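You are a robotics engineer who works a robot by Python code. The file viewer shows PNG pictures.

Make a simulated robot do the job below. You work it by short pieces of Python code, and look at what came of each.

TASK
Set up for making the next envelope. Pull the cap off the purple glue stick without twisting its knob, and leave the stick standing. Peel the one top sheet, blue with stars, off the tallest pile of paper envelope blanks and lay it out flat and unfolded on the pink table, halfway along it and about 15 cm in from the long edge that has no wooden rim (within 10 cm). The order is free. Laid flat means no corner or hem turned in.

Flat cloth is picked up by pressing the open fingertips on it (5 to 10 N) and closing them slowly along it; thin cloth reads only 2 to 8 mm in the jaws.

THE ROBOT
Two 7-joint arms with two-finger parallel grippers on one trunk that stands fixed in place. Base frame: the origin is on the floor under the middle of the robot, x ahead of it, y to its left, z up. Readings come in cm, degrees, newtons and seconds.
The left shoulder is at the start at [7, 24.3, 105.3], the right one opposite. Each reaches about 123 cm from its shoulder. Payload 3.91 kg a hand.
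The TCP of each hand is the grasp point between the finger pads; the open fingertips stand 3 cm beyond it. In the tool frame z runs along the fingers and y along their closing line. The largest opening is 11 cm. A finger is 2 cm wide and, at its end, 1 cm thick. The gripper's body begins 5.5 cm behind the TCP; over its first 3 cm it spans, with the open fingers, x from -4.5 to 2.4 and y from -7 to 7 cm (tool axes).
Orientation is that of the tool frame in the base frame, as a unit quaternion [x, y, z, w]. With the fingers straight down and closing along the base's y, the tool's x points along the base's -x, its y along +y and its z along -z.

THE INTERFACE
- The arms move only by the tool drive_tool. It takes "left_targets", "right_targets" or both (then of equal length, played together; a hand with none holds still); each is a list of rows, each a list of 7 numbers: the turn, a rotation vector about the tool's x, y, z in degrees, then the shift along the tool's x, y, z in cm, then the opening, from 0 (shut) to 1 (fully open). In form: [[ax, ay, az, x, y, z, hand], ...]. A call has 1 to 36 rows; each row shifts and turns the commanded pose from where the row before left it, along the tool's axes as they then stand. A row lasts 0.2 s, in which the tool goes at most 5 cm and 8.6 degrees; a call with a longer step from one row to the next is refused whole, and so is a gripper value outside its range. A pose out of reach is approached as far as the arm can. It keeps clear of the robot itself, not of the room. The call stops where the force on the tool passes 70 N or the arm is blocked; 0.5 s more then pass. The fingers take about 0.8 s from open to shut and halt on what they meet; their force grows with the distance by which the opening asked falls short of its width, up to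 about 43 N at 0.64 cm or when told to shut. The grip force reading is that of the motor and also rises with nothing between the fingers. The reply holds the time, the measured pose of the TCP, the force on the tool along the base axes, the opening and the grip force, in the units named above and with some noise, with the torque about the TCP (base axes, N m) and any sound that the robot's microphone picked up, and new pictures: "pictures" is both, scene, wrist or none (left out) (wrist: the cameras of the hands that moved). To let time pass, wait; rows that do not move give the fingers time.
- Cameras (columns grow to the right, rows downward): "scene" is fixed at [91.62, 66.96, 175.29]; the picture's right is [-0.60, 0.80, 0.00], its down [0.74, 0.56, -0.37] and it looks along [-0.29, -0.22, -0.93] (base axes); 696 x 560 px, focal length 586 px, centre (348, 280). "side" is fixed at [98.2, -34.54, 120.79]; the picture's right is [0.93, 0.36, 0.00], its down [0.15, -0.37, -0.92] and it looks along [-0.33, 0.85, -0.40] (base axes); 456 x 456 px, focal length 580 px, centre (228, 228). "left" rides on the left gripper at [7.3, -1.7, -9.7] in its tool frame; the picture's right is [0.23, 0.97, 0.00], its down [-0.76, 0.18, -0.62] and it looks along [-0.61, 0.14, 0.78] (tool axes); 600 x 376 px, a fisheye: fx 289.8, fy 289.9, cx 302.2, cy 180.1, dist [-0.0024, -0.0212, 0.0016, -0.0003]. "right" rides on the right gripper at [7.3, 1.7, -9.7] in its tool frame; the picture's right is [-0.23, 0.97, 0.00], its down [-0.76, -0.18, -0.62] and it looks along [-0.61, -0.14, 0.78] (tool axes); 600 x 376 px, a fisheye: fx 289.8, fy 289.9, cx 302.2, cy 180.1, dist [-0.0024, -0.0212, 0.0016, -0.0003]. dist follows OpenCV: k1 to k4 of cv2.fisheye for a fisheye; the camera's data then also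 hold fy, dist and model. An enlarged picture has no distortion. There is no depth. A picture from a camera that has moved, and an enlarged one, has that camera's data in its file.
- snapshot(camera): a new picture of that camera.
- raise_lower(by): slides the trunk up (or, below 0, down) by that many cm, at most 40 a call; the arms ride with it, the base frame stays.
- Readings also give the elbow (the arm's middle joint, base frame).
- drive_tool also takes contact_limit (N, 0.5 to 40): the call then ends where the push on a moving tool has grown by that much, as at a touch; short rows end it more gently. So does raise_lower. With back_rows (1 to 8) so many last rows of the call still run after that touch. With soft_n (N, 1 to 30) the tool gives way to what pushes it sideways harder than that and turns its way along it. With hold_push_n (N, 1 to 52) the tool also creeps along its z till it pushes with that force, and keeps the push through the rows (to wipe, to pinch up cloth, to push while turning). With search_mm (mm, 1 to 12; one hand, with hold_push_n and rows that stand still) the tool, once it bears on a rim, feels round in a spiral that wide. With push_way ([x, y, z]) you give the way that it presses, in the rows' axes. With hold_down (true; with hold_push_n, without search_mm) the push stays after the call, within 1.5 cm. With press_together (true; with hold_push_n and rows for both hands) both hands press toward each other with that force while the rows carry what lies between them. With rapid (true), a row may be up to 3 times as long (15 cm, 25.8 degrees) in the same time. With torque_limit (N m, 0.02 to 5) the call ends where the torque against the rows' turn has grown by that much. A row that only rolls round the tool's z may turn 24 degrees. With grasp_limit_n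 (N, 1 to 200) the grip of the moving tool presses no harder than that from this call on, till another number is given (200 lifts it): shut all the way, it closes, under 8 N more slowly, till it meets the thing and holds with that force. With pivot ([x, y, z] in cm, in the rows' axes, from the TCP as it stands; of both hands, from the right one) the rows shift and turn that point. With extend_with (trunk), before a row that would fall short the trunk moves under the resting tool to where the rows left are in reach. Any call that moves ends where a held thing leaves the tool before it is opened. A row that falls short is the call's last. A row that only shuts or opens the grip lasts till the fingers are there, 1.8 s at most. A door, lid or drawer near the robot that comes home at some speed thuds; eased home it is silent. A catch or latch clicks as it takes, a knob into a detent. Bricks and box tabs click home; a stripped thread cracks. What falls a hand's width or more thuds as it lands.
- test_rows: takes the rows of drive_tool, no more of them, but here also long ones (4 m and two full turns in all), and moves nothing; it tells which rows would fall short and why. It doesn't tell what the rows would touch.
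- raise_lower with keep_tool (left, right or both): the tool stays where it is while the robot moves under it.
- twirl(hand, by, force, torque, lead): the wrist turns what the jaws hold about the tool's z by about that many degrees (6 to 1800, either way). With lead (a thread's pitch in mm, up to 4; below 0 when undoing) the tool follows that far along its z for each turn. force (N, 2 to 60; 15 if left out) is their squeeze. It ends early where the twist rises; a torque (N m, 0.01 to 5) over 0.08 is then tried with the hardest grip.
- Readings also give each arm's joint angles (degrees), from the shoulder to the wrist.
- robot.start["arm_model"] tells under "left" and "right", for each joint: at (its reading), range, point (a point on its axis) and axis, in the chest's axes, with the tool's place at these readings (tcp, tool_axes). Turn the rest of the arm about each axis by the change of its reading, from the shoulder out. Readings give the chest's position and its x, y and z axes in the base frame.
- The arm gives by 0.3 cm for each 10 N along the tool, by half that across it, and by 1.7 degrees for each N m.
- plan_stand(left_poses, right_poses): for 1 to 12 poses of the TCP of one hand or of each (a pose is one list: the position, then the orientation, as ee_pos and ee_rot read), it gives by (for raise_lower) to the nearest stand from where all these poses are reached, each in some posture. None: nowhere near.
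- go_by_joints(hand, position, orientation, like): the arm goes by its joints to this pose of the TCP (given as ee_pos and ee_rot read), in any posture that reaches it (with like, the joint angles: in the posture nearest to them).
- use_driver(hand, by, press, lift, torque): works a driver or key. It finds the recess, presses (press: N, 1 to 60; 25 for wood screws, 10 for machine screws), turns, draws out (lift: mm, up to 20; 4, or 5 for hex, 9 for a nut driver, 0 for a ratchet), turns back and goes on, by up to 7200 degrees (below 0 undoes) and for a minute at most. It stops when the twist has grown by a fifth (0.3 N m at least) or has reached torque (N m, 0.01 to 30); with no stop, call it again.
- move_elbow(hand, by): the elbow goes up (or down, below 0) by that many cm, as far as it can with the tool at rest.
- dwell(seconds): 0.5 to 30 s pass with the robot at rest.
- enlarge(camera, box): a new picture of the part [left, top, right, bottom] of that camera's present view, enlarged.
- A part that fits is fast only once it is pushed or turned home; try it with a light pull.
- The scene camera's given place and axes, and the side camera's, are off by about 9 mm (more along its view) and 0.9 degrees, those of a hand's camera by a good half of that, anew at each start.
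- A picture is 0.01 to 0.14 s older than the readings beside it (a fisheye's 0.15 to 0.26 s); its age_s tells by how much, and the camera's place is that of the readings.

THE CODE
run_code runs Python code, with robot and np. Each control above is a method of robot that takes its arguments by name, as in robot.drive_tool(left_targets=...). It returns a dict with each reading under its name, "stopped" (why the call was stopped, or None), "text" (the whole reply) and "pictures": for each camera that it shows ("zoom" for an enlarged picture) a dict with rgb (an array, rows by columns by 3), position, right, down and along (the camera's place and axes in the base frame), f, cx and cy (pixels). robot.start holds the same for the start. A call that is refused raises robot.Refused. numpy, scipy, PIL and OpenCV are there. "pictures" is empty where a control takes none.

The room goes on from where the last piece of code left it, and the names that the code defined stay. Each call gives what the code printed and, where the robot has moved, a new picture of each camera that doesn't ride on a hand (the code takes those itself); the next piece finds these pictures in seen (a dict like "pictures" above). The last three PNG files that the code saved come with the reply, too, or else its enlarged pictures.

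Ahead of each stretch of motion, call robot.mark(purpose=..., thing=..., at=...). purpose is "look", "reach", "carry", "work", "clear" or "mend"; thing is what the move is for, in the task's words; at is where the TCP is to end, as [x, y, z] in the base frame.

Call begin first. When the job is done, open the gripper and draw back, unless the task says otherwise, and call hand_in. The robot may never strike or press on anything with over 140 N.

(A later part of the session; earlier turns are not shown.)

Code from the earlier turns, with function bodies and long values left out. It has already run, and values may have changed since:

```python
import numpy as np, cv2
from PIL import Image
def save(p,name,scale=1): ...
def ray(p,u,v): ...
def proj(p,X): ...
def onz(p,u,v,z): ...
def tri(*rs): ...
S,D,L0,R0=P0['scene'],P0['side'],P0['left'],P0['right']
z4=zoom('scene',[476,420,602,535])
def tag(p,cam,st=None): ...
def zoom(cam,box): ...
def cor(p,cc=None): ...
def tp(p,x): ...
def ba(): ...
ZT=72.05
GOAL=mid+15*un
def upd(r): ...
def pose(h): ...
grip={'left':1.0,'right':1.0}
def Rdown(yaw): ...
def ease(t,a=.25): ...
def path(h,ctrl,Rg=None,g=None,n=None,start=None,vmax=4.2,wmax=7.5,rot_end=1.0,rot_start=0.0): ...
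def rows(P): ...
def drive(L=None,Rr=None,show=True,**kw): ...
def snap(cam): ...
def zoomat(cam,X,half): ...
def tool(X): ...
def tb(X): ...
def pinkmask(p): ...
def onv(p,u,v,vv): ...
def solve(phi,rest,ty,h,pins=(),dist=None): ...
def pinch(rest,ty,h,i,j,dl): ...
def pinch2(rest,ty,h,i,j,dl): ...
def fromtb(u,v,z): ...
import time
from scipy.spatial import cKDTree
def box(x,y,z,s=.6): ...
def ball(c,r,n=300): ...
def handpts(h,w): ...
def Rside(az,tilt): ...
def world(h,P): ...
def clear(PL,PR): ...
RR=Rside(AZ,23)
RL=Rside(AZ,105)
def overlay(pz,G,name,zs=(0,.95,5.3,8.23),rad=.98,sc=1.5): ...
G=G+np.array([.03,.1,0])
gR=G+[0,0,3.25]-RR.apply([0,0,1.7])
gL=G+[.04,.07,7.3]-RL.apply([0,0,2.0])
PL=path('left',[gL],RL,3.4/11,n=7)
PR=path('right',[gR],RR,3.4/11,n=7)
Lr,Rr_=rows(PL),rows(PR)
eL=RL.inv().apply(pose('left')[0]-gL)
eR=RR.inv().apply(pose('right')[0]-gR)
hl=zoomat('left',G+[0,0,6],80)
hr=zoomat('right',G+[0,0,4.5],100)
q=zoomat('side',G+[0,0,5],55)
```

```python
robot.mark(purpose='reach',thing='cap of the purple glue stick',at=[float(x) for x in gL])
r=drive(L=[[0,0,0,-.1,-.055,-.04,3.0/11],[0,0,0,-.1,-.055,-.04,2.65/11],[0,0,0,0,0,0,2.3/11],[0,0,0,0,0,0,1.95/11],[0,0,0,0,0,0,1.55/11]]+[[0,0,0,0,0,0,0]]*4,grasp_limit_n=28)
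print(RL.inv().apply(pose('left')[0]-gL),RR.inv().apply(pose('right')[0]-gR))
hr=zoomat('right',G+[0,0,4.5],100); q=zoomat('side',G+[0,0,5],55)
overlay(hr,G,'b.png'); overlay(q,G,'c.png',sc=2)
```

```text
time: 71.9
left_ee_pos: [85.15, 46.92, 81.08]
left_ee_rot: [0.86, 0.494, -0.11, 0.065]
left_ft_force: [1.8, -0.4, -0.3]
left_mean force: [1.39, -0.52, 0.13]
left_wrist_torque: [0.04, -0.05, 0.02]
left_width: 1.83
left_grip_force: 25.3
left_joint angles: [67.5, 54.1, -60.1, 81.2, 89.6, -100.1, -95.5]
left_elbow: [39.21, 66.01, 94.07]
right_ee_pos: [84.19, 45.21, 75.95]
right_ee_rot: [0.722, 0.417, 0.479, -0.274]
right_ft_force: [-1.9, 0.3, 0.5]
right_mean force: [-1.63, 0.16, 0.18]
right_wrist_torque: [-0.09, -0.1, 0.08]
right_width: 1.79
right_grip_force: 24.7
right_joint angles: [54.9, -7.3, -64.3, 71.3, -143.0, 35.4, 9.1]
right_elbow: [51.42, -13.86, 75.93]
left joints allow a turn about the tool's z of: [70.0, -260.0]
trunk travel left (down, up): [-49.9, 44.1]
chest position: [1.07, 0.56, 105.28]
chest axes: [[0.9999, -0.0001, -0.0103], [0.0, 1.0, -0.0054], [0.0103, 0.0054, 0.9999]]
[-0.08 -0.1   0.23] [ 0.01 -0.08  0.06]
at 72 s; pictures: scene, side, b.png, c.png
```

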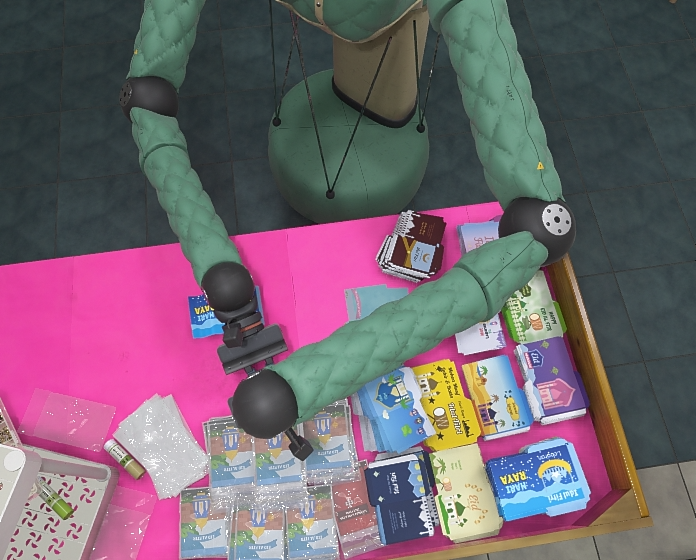

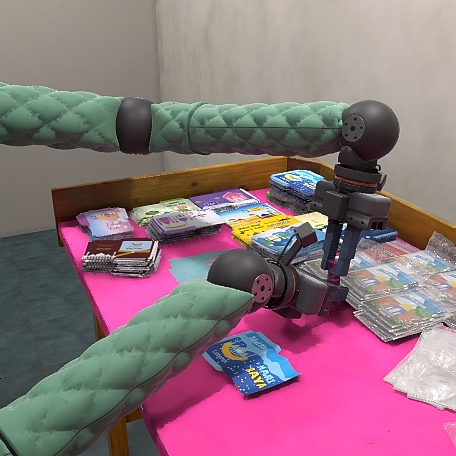

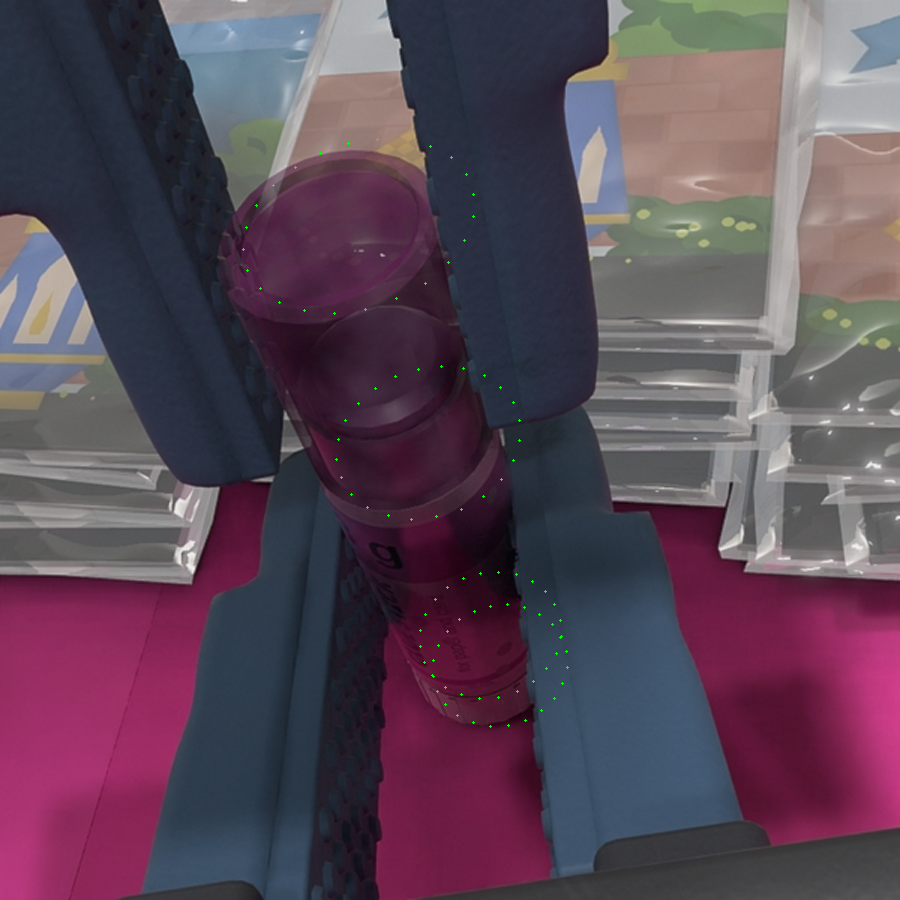

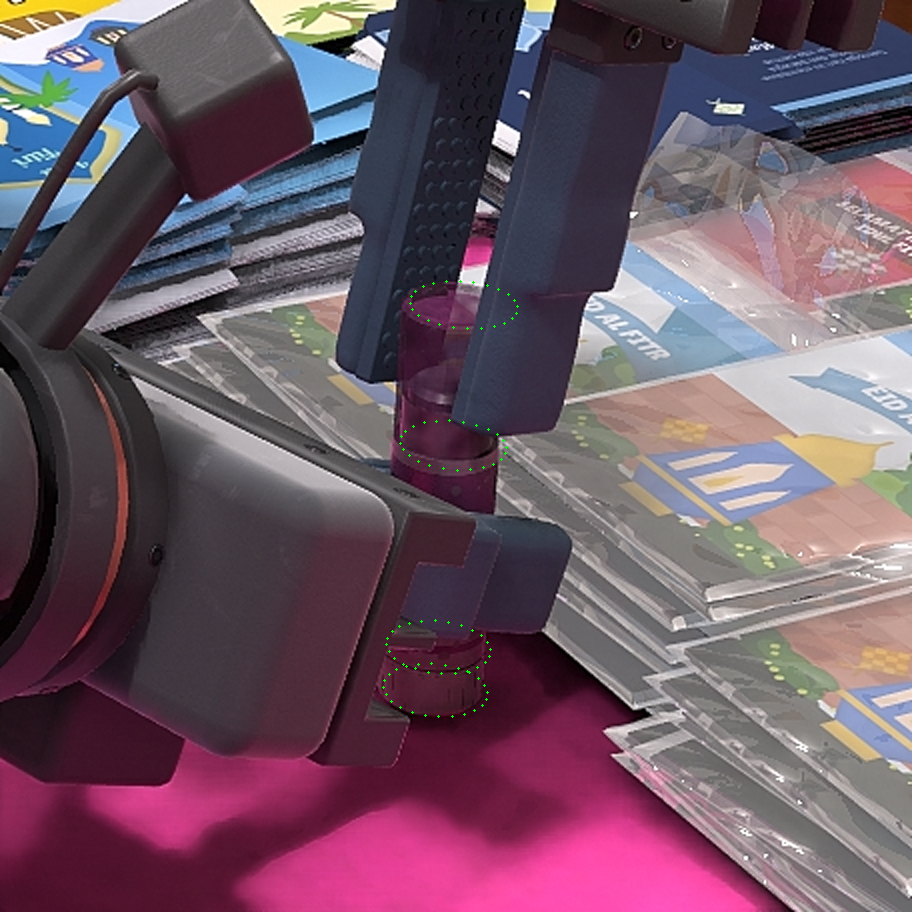

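```python
p,Rl=pose('left'); capgrip=p.copy()
robot.mark(purpose='work',thing='cap of the purple glue stick',at=[float(x) for x in p+[0,0,3.6]])
up=Rl.inv().apply([0,0,1])
r=drive(L=[[0,0,0]+[float(x) for x in up*s]+[0] for s in [.15]*4+[.2]*4+[.3,.4,.4,.4,.4,.3]],contact_limit=30)
print(pose('left')[0]-p,RR.inv().apply(pose('right')[0]-gR))
time.sleep(.3)
hr=zoomat('right',G+[0,0,6.5],125); q=zoomat('side',G+[0,0,6],55)
overlay(hr,G,'b.png'); overlay(q,G,'c.png',sc=2)
```

```text
time: 75.1
left_ee_pos: [85.34, 46.86, 84.81]
left_ee_rot: [0.86, 0.494, -0.111, 0.065]
left_ft_force: [-0.6, 0.1, 0.2]
left_wrist_torque: [0.01, 0.0, -0.03]
left_width: 1.83
left_grip_force: 25.1
left_joint angles: [69.5, 53.8, -59.1, 81.2, 90.3, -102.9, -94.6]
left_elbow: [40.2, 66.08, 95.04]
right_ee_pos: [84.26, 45.23, 75.96]
right_ee_rot: [0.724, 0.416, 0.478, -0.274]
right_ft_force: [0.2, 0.2, 0.3]
right_wrist_torque: [0.03, -0.03, 0.01]
right_width: 1.79
right_grip_force: 24.6
right_joint angles: [54.9, -7.3, -64.3, 71.2, -142.9, 35.4, 9.1]
right_elbow: [51.61, -13.94, 76.04]
left joints allow a turn about the tool's z of: [70.0, -260.0]
trunk travel left (down, up): [-49.9, 44.1]
chest position: [1.07, 0.56, 105.28]
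chest axes: [[0.9999, -0.0001, -0.0104], [0.0, 1.0, -0.0054], [0.0104, 0.0054, 0.9999]]
heard: pop
[ 0.19 -0.06  3.73] [ 0.04 -0.03  0.11]
at 75 s; pictures: scene, side, b.png, c.png
```

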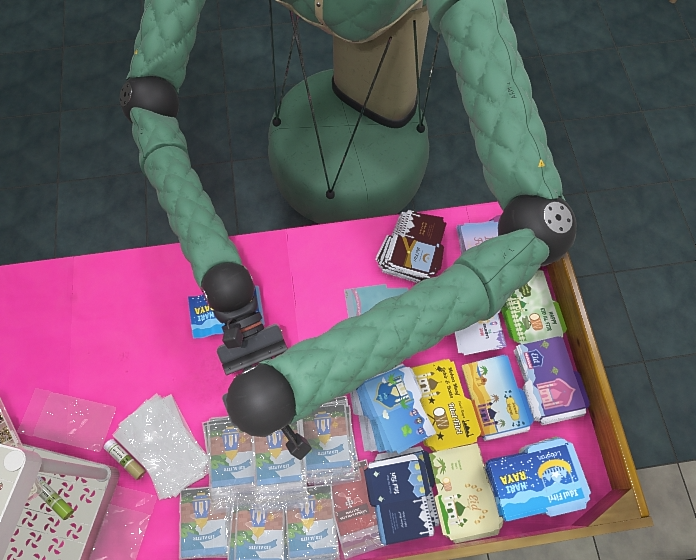

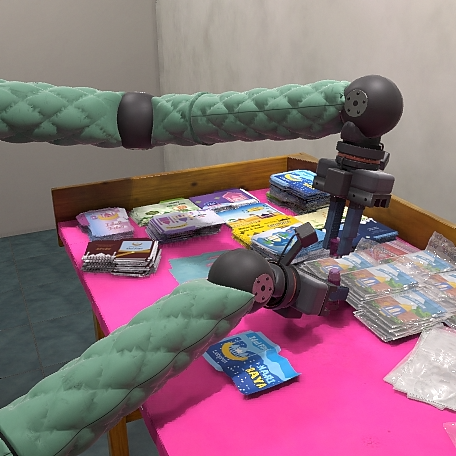

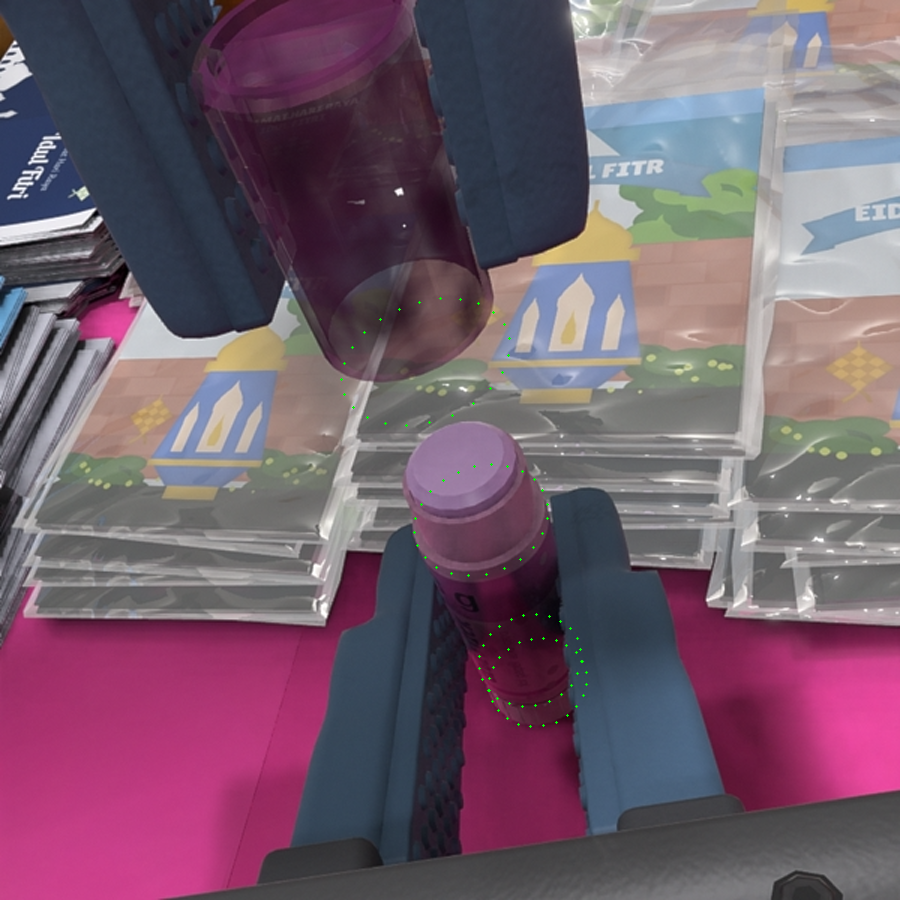

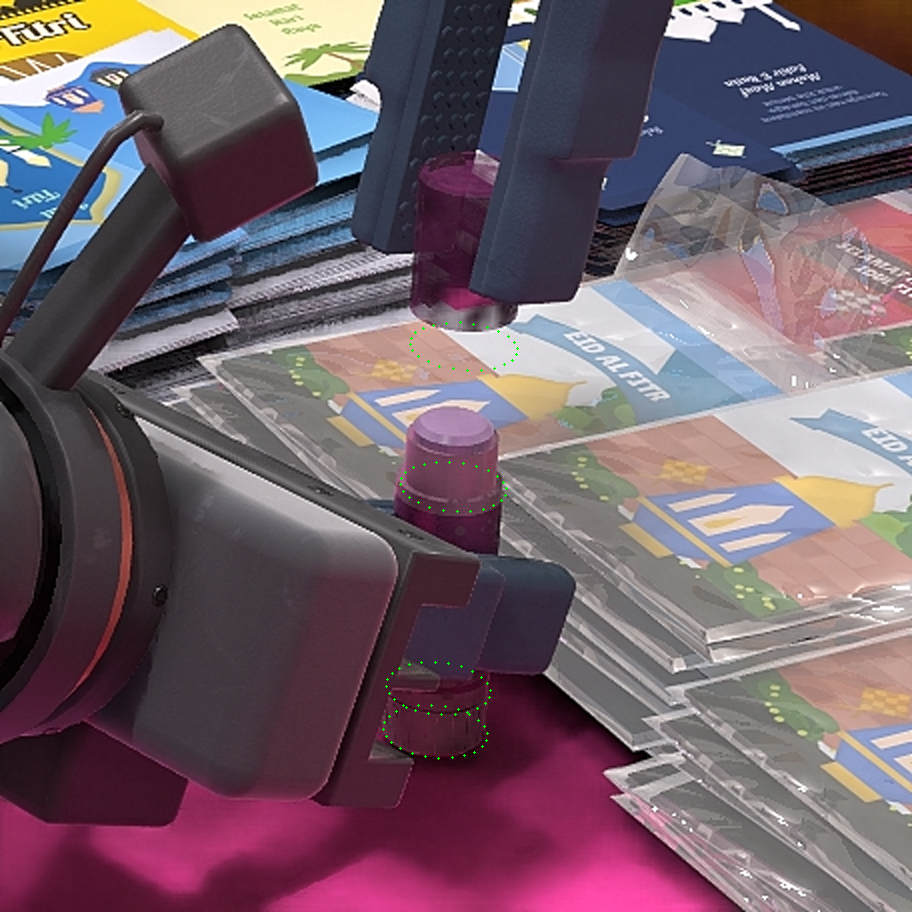

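```python
pR,Rr0=pose('right'); endR=np.array([69,18,93.])
robot.mark(purpose='clear',thing='purple glue stick',at=[float(x) for x in endR])
r=drive(Rr=[[0]*6+[w/11] for w in (1.9,2.3,2.8,3.6,4.6)],show=False)
print(r['right_width'],r['right_ee_pos'])
pR,Rr0=pose('right'); pL,Rl=pose('left')
capspot=np.array([76.3,48.3,ZT]); setL=capspot+(capgrip-(G+[0,0,5.53])); print(setL)
PR=path('right',[pR-RR.apply([0,0,12]),endR],n=13); PR=PR+[PR[-1]]*2
PL=path('left',[pL+[-3,1,1.2],setL+[0,0,10],setL+[0,0,1.0]],n=11); PL=[PL[0]]*4+PL
stick=np.array([G+[0,0,z] for z in np.arange(0,7,.5)])
for a_,b_ in list(zip(PL,PR)):
    print(a_[0],b_[0],np.array(clear((a_[0],a_[1],2/11),b_)),'stick',np.array([cKDTree(world(h_,x)).query(stick)[0].min()-1 for h_,x in(('left',(a_[0],a_[1],2/11)),('right',b_))]))
print(robot.test_rows(left_targets=rows(PL),right_targets=rows(PR))['text'])
q=zoomat('side',G+[0,0,6],55); overlay(q,G,'c.png',sc=2)
```

```text
4.6 [84.27, 45.22, 75.92]
[76.44 48.75 75.55]
[85.34 46.88 84.81] [84.27 45.22 75.92] [4.77 9.6  1.77] stick [2.31 1.29]
[85.34 46.88 84.81] [84.01 44.77 76.14] [4.83 9.6  1.99] stick [2.31 1.3 ]
[85.34 46.88 84.81] [83.24 43.44 76.82] [4.8  9.6  2.67] stick [2.31 1.32]
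[85.34 46.88 84.81] [81.98 41.23 78.02] [4.69 9.6  3.86] stick [2.31 2.69]
[85.34 46.88 84.81] [80.38 38.41 79.63] [5.65 9.6  5.48] stick [2.31 5.58]
[85.04 46.98 84.92] [78.79 35.59 81.32] [8.18 9.71 7.17] stick [2.37 8.95]
[84.12 47.24 85.16] [77.22 32.79 83.06] [11.07  9.95  8.91] stick [ 2.49 12.46]
[82.55 47.63 85.29] [75.67 30.01 84.85] [13.94 10.08 10.7 ] stick [ 2.62 16.02]
[80.8  47.99 84.98] [74.13 27.25 86.67] [16.14  9.77 12.52] stick [ 2.99 19.61]
[79.23 48.29 84.14] [72.6  24.5  88.52] [18.09  8.93 14.36] stick [ 3.58 23.21]
[78.   48.5  82.84] [71.09 21.78 90.37] [20.68  7.63 16.22] stick [ 4.25 26.77]
[77.17 48.64 81.23] [69.93 19.68 91.83] [23.15  6.02 17.68] stick [ 4.91 29.54]
[76.69 48.71 79.48] [69.23 18.42 92.71] [24.98  4.27 18.56] stick [ 5.12 31.2 ]
[76.49 48.74 77.87] [69. 18. 93.] [25.88  2.66 18.85] stick [ 3.72 31.76]
[76.44 48.75 76.88] [69. 18. 93.] [26.12  1.67 18.85] stick [ 2.89 31.76]
[76.44 48.75 76.55] [69. 18. 93.] [26.2   1.34 18.85] stick [ 2.63 31.76]
every row is in reach
at 77 s; pictures: scene, side, c.png
```

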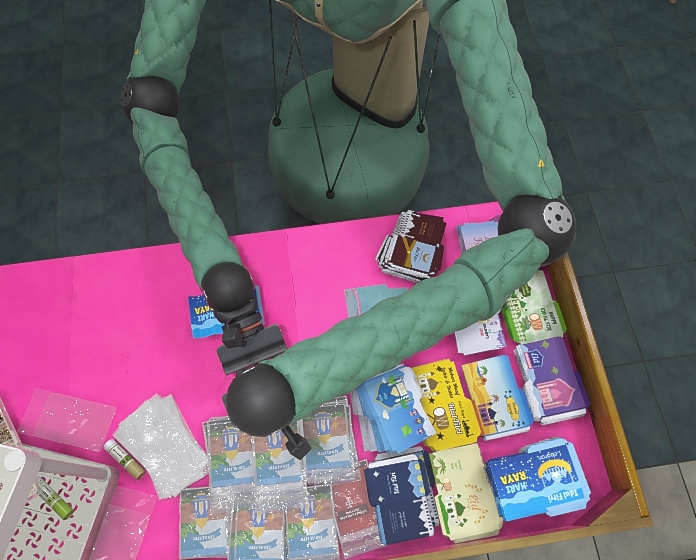

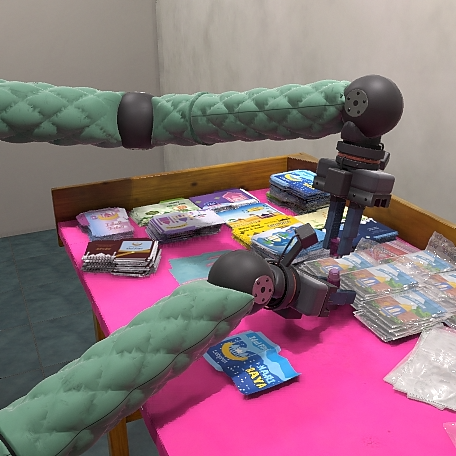

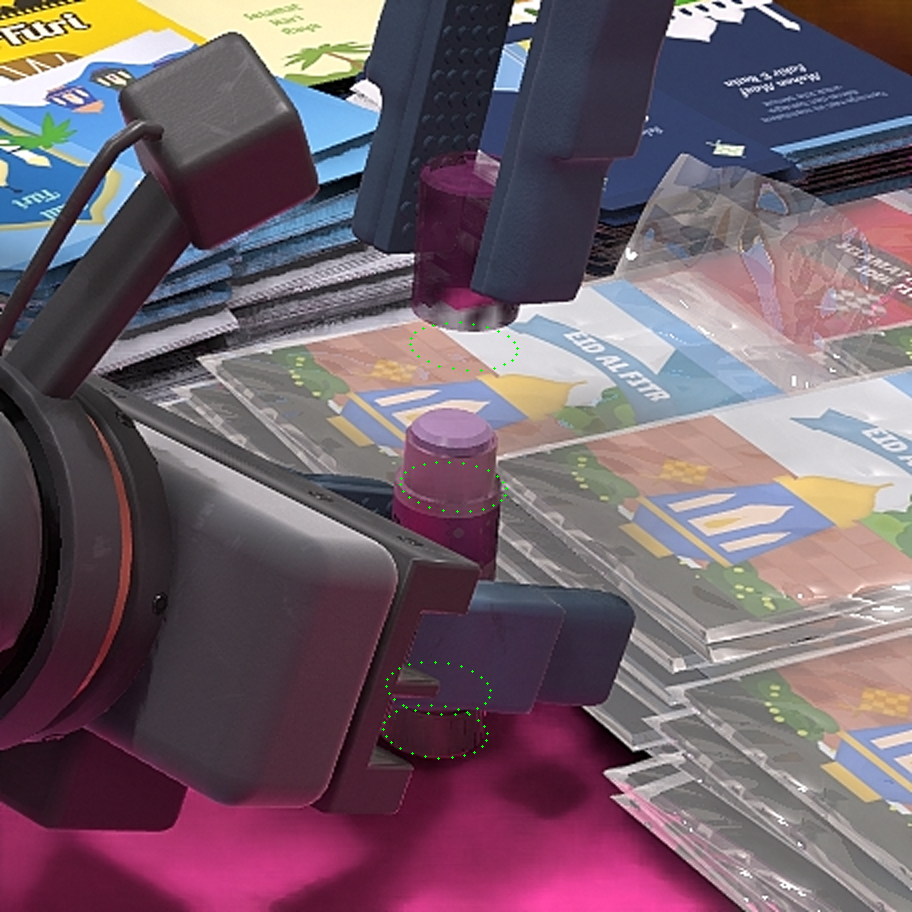

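```python
robot.mark(purpose='carry',thing='cap of the purple glue stick',at=[float(x) for x in setL])
r=drive(L=rows(PL),Rr=rows(PR),show=False)
print(r['stopped'],r['left_ee_pos'],r['left_elbow'],r['left_width'],r['right_ee_pos'])
if not r['stopped']:
    dn=pose('left')[1].inv().apply([0,0,-1])
    r=drive(L=[[0,0,0]+[float(x) for x in dn*s]+[0] for s in [.25,.25]+[.12]*8],contact_limit=2.5)
q=zoomat('side',(G+capspot)/2+[0,0,4],55); save(q,'c.png',2)
```

```text
None [76.27, 48.84, 76.72] [31.26, 71.42, 93.37] 1.83 [68.73, 17.96, 93.03]
time: 82.8
left_ee_pos: [76.32, 48.91, 75.72]
left_ee_rot: [0.86, 0.494, -0.111, 0.065]
left_ft_force: [0.9, -0.1, -0.4]
left_wrist_torque: [-0.01, 0.0, 0.0]
left_width: 1.83
left_grip_force: 25.1
left_joint angles: [59.0, 63.3, -59.2, 93.0, 91.1, -93.9, -93.8]
left_elbow: [31.17, 70.86, 92.71]
right_ee_pos: [68.74, 17.98, 93.02]
right_ee_rot: [0.723, 0.414, 0.479, -0.278]
right_ft_force: [-0.3, -0.3, -0.5]
right_wrist_torque: [0.01, -0.02, 0.02]
right_width: 4.6
right_grip_force: 0.1
right_joint angles: [52.1, 19.3, -54.4, 119.8, -138.8, 59.0, 21.2]
right_elbow: [49.55, -39.72, 75.45]
left joints allow a turn about the tool's z of: [70.0, -260.0]
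trunk travel left (down, up): [-49.9, 44.1]
chest position: [1.05, 0.36, 105.36]
chest axes: [[1.0, 0.0, -0.009], [0.0, 1.0, -0.0035], [0.009, 0.0035, 1.0]]
stopped in row 9 (left hand): the force on the tool changed by as much as was asked; the commanded pose now lies on the row's line, as far along as the tool got
at 83 s; pictures: scene, side, c.png
```

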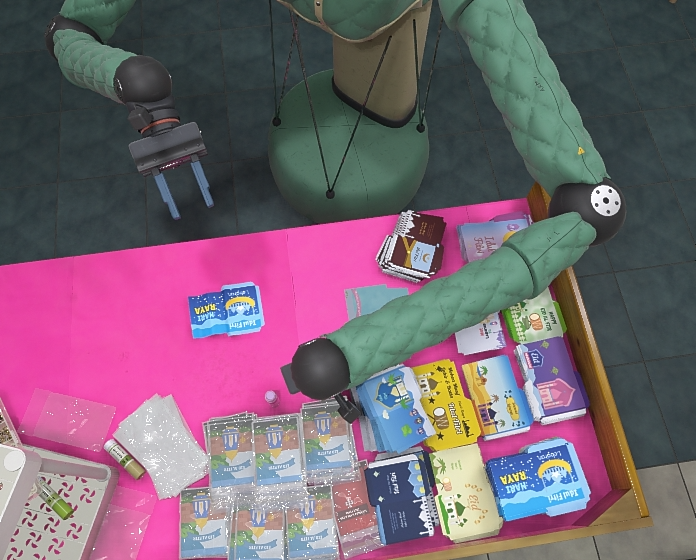

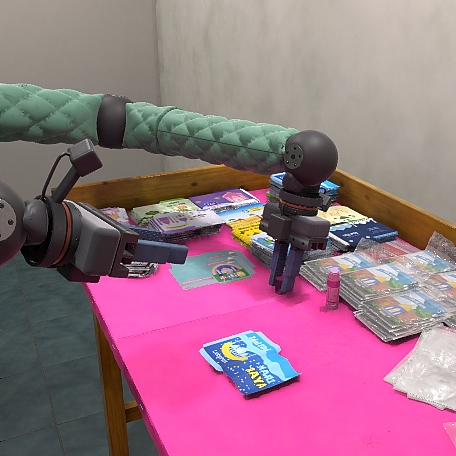

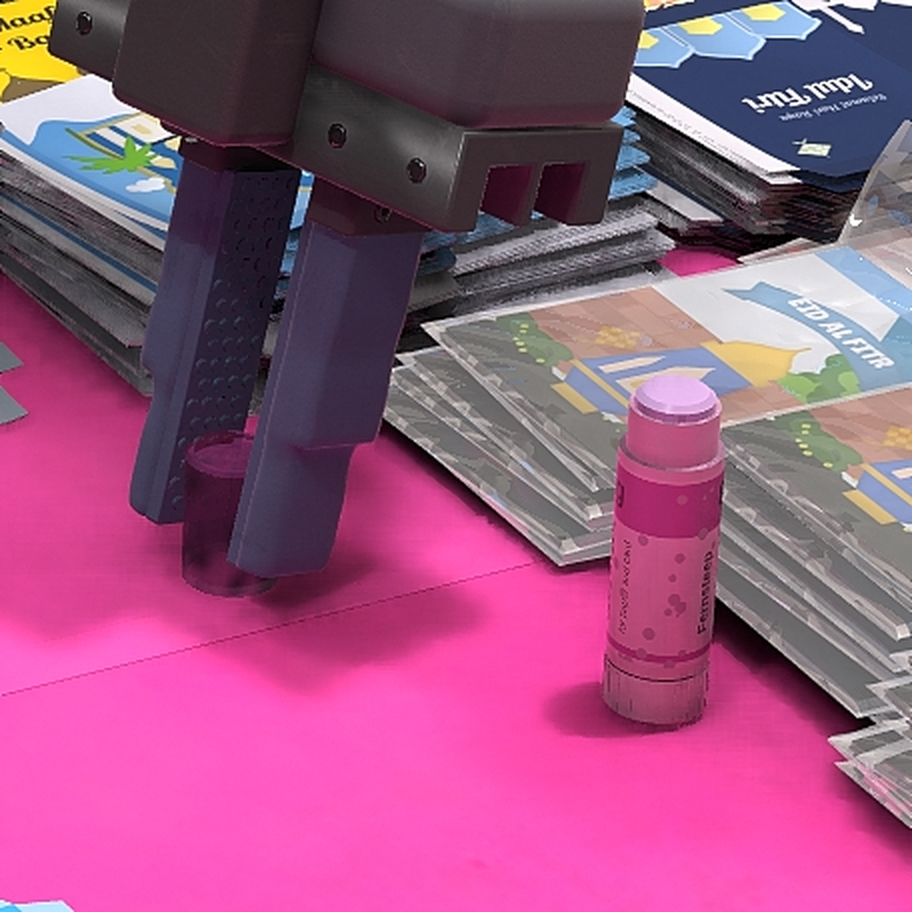

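```python
zs=zoomat('scene',fromtb(-1.3,.5,0),50); save(zs,'a.png',1.5)
q=zoomat('side',GOAL+[0,.8,0],60); save(q,'b.png',2)
m=(~pinkmask(zs)).astype(np.uint8)
cs,_=cv2.findContours(m,cv2.RETR_EXTERNAL,cv2.CHAIN_APPROX_NONE); cc=max(cs,key=cv2.contourArea)[:,0,:]
W=np.array([tb(onz(cor(zs),u+.5,v+.5,ZT+.5))[:2] for u,v in cc],np.float32)
M=cv2.moments(W); print('area',M['m00'],'centre off goal',M['m10']/M['m00'],M['m01']/M['m00'],cv2.minAreaRect(W))
o=[(112,208),(303,167),(305,147),(318,136),(465,105),(480,110),(490,127),(514,127),(583,376),(562,393),(556,418),(399,456),(384,431),(187,477)]
W0=np.array([onz(cor(z4),u,v,78.2)[:2] for u,v in o],np.float32); print('area on pile',cv2.contourArea(W0),cv2.minAreaRect(W0))
```

```text
area 121.24465101204491 centre off goal -1.7458040744853538 0.590099085598981 ((-1.5034561157226562, 0.5647578239440918), (13.411136627197266, 10.264575958251953), 3.037796974182129)
area on pile 122.73835246782983 ((69.6781997680664, 89.0907211303711), (9.967582702636719, 13.845394134521484), 48.11506652832031)
at 83 s; pictures: a.png, b.png
```

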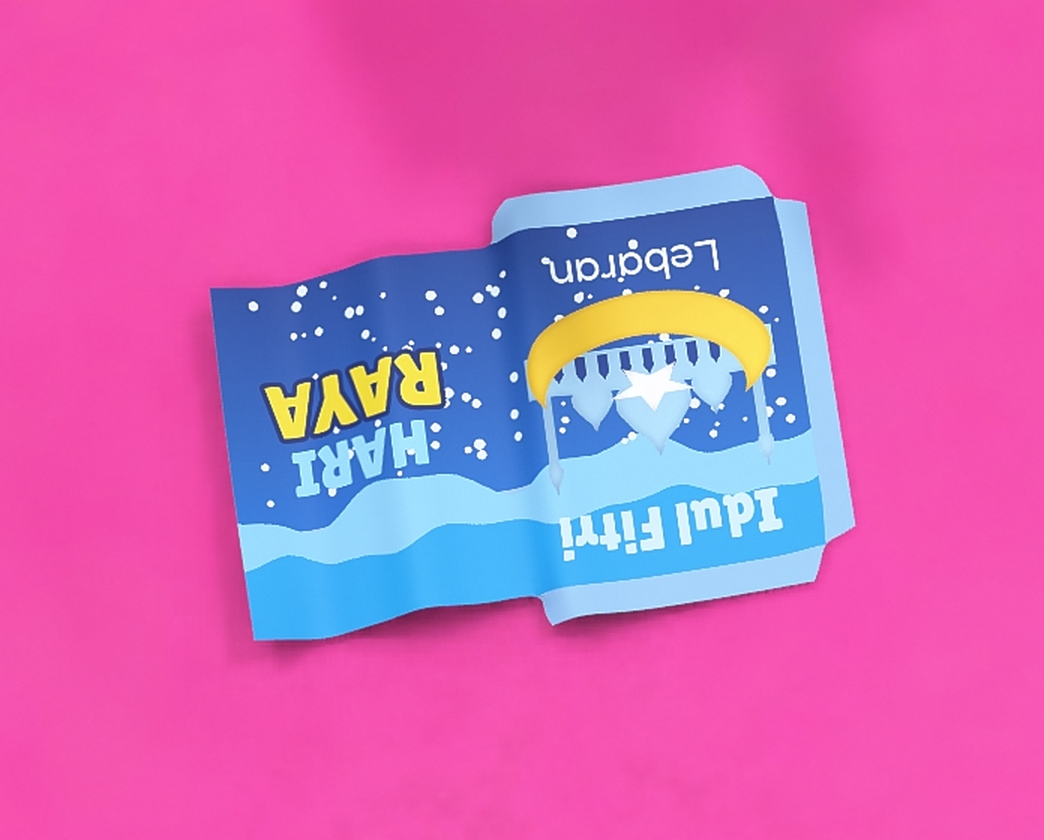

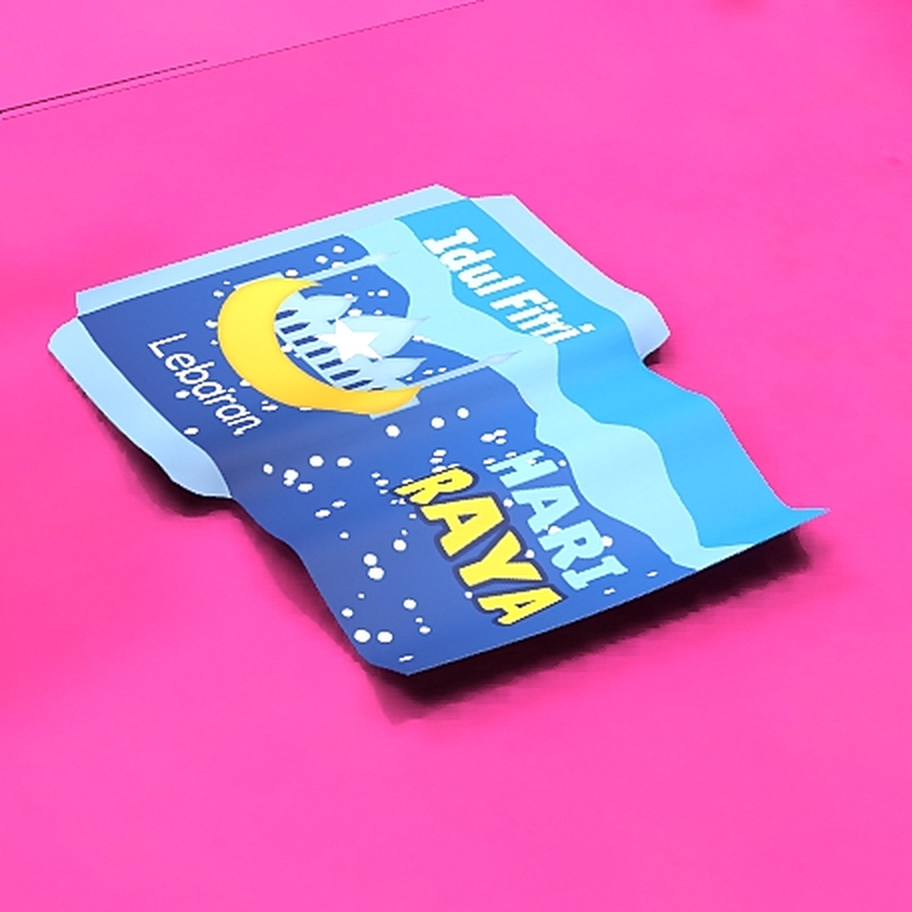

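```python
pL,Rl=pose('left'); endL=np.array([68,54,96.])
robot.mark(purpose='clear',thing='cap of the purple glue stick',at=[float(x) for x in endL])
grip['left']=4.0/11
P=path('left',[pL+[0,0,12],endL],g=1.0,n=10)
Lr=[[0]*6+[w/11] for w in (1.95,2.4,3.1,4.0,4.0)]+rows(P)
r=drive(L=Lr,grasp_limit_n=200)
q=zoomat('side',(G+capspot)/2+[0,0,4],55); save(q,'a.png',2)
zp=zoom('scene',[476,420,602,535]); save(zp,'b.png')
sn=snap('scene'); Image.fromarray(np.vstack([S['rgb'][180:],sn['rgb'][180:]])).resize((1044,1140)).save('c.png')
```

```text
time: 86.9
left_ee_pos: [68.0, 53.98, 95.97]
left_ee_rot: [0.86, 0.494, -0.11, 0.067]
left_ft_force: [0.0, 0.7, 0.7]
left_wrist_torque: [-0.03, 0.01, 0.02]
left_width: 10.82
left_grip_force: 0.0
left_joint angles: [67.6, 73.3, -51.9, 101.7, 102.1, -107.3, -90.0]
left_elbow: [24.6, 75.46, 100.66]
right_ee_pos: [68.75, 17.99, 93.01]
right_ee_rot: [0.723, 0.414, 0.479, -0.278]
right_ft_force: [0.4, 0.5, 0.8]
right_wrist_torque: [-0.02, 0.0, -0.02]
right_width: 4.6
right_grip_force: 0.0
right_joint angles: [52.1, 19.3, -54.3, 119.7, -138.6, 58.9, 21.1]
right_elbow: [49.55, -39.72, 75.45]
left joints allow a turn about the tool's z of: [80.0, -260.0]
trunk travel left (down, up): [-49.9, 44.1]
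chest position: [0.83, 0.39, 105.37]
chest axes: [[1.0, -0.0001, -0.0084], [0.0, 1.0, -0.0039], [0.0084, 0.0039, 1.0]]
at 87 s; pictures: scene, side, a.png, b.png, c.png
```

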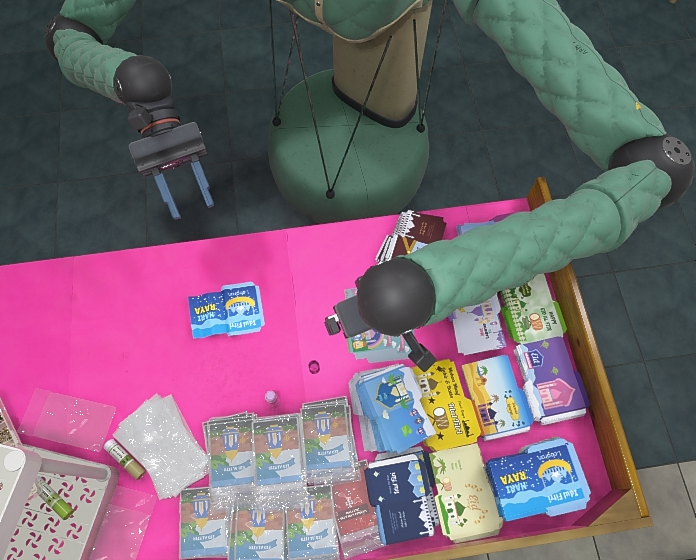

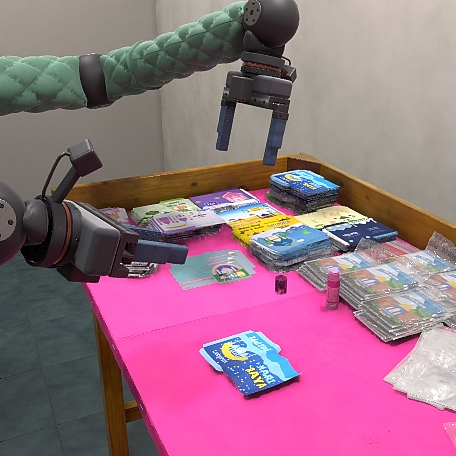

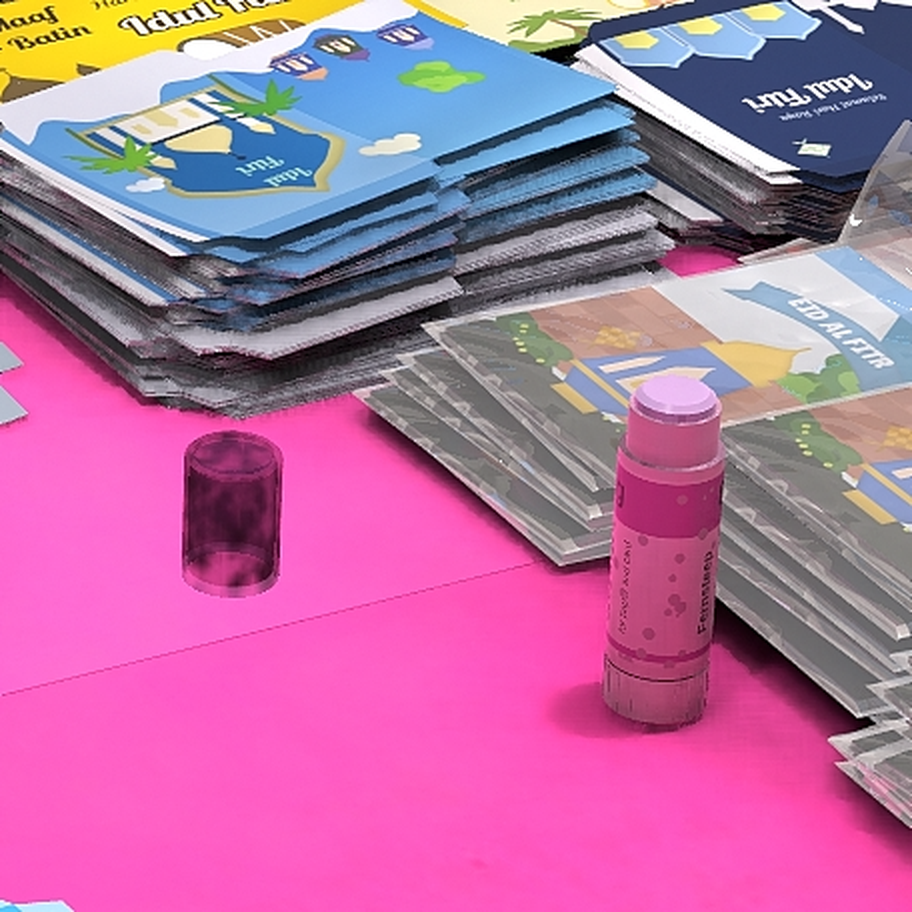

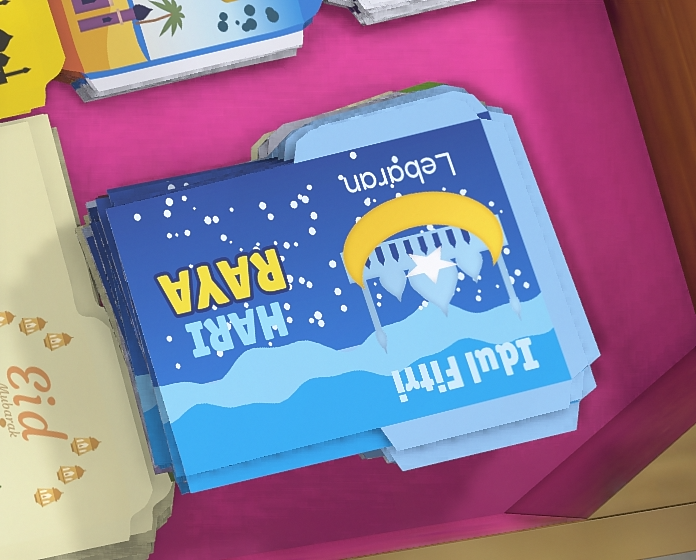

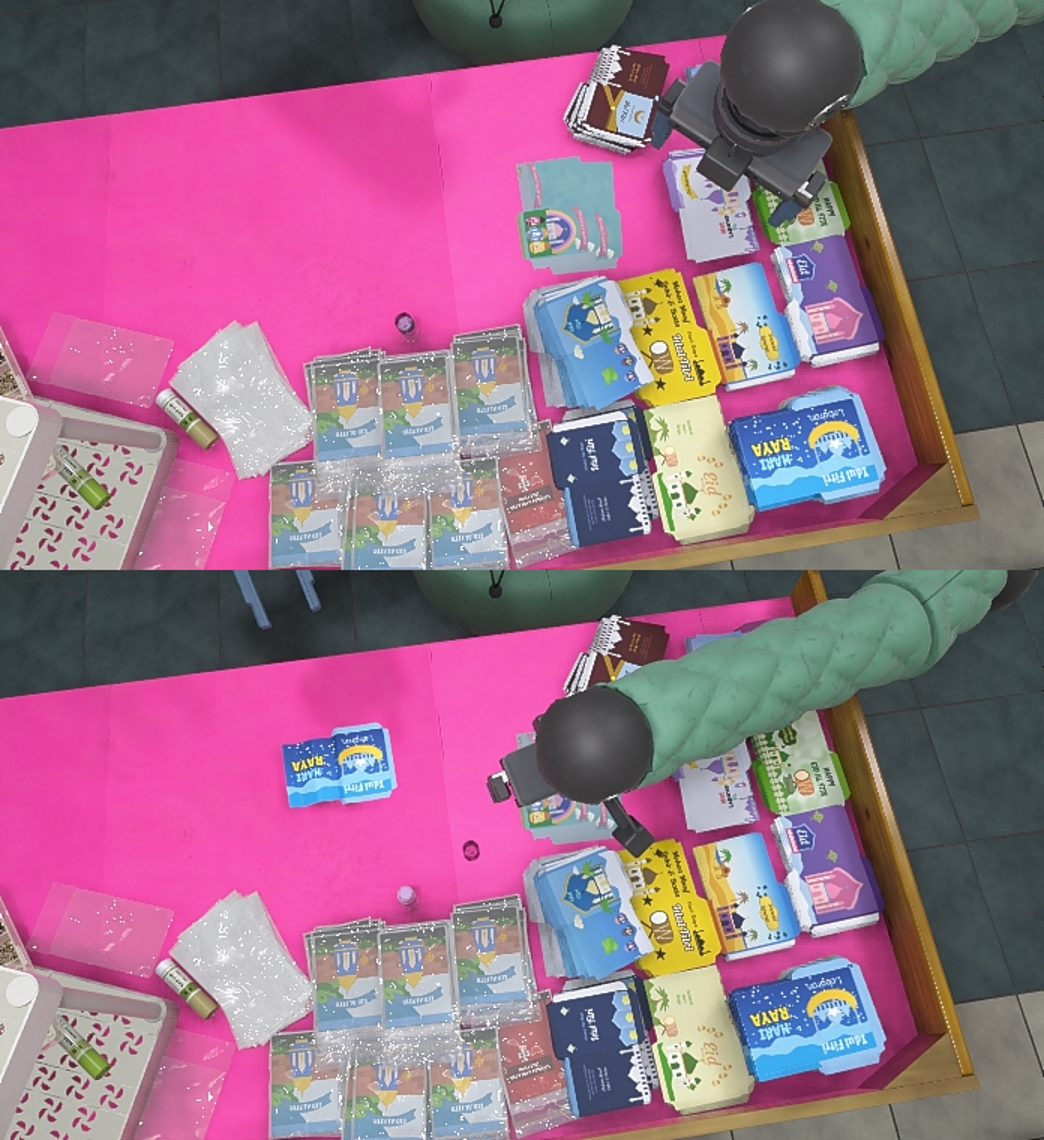

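Request:
hand_in()

```text
Handed in.
```

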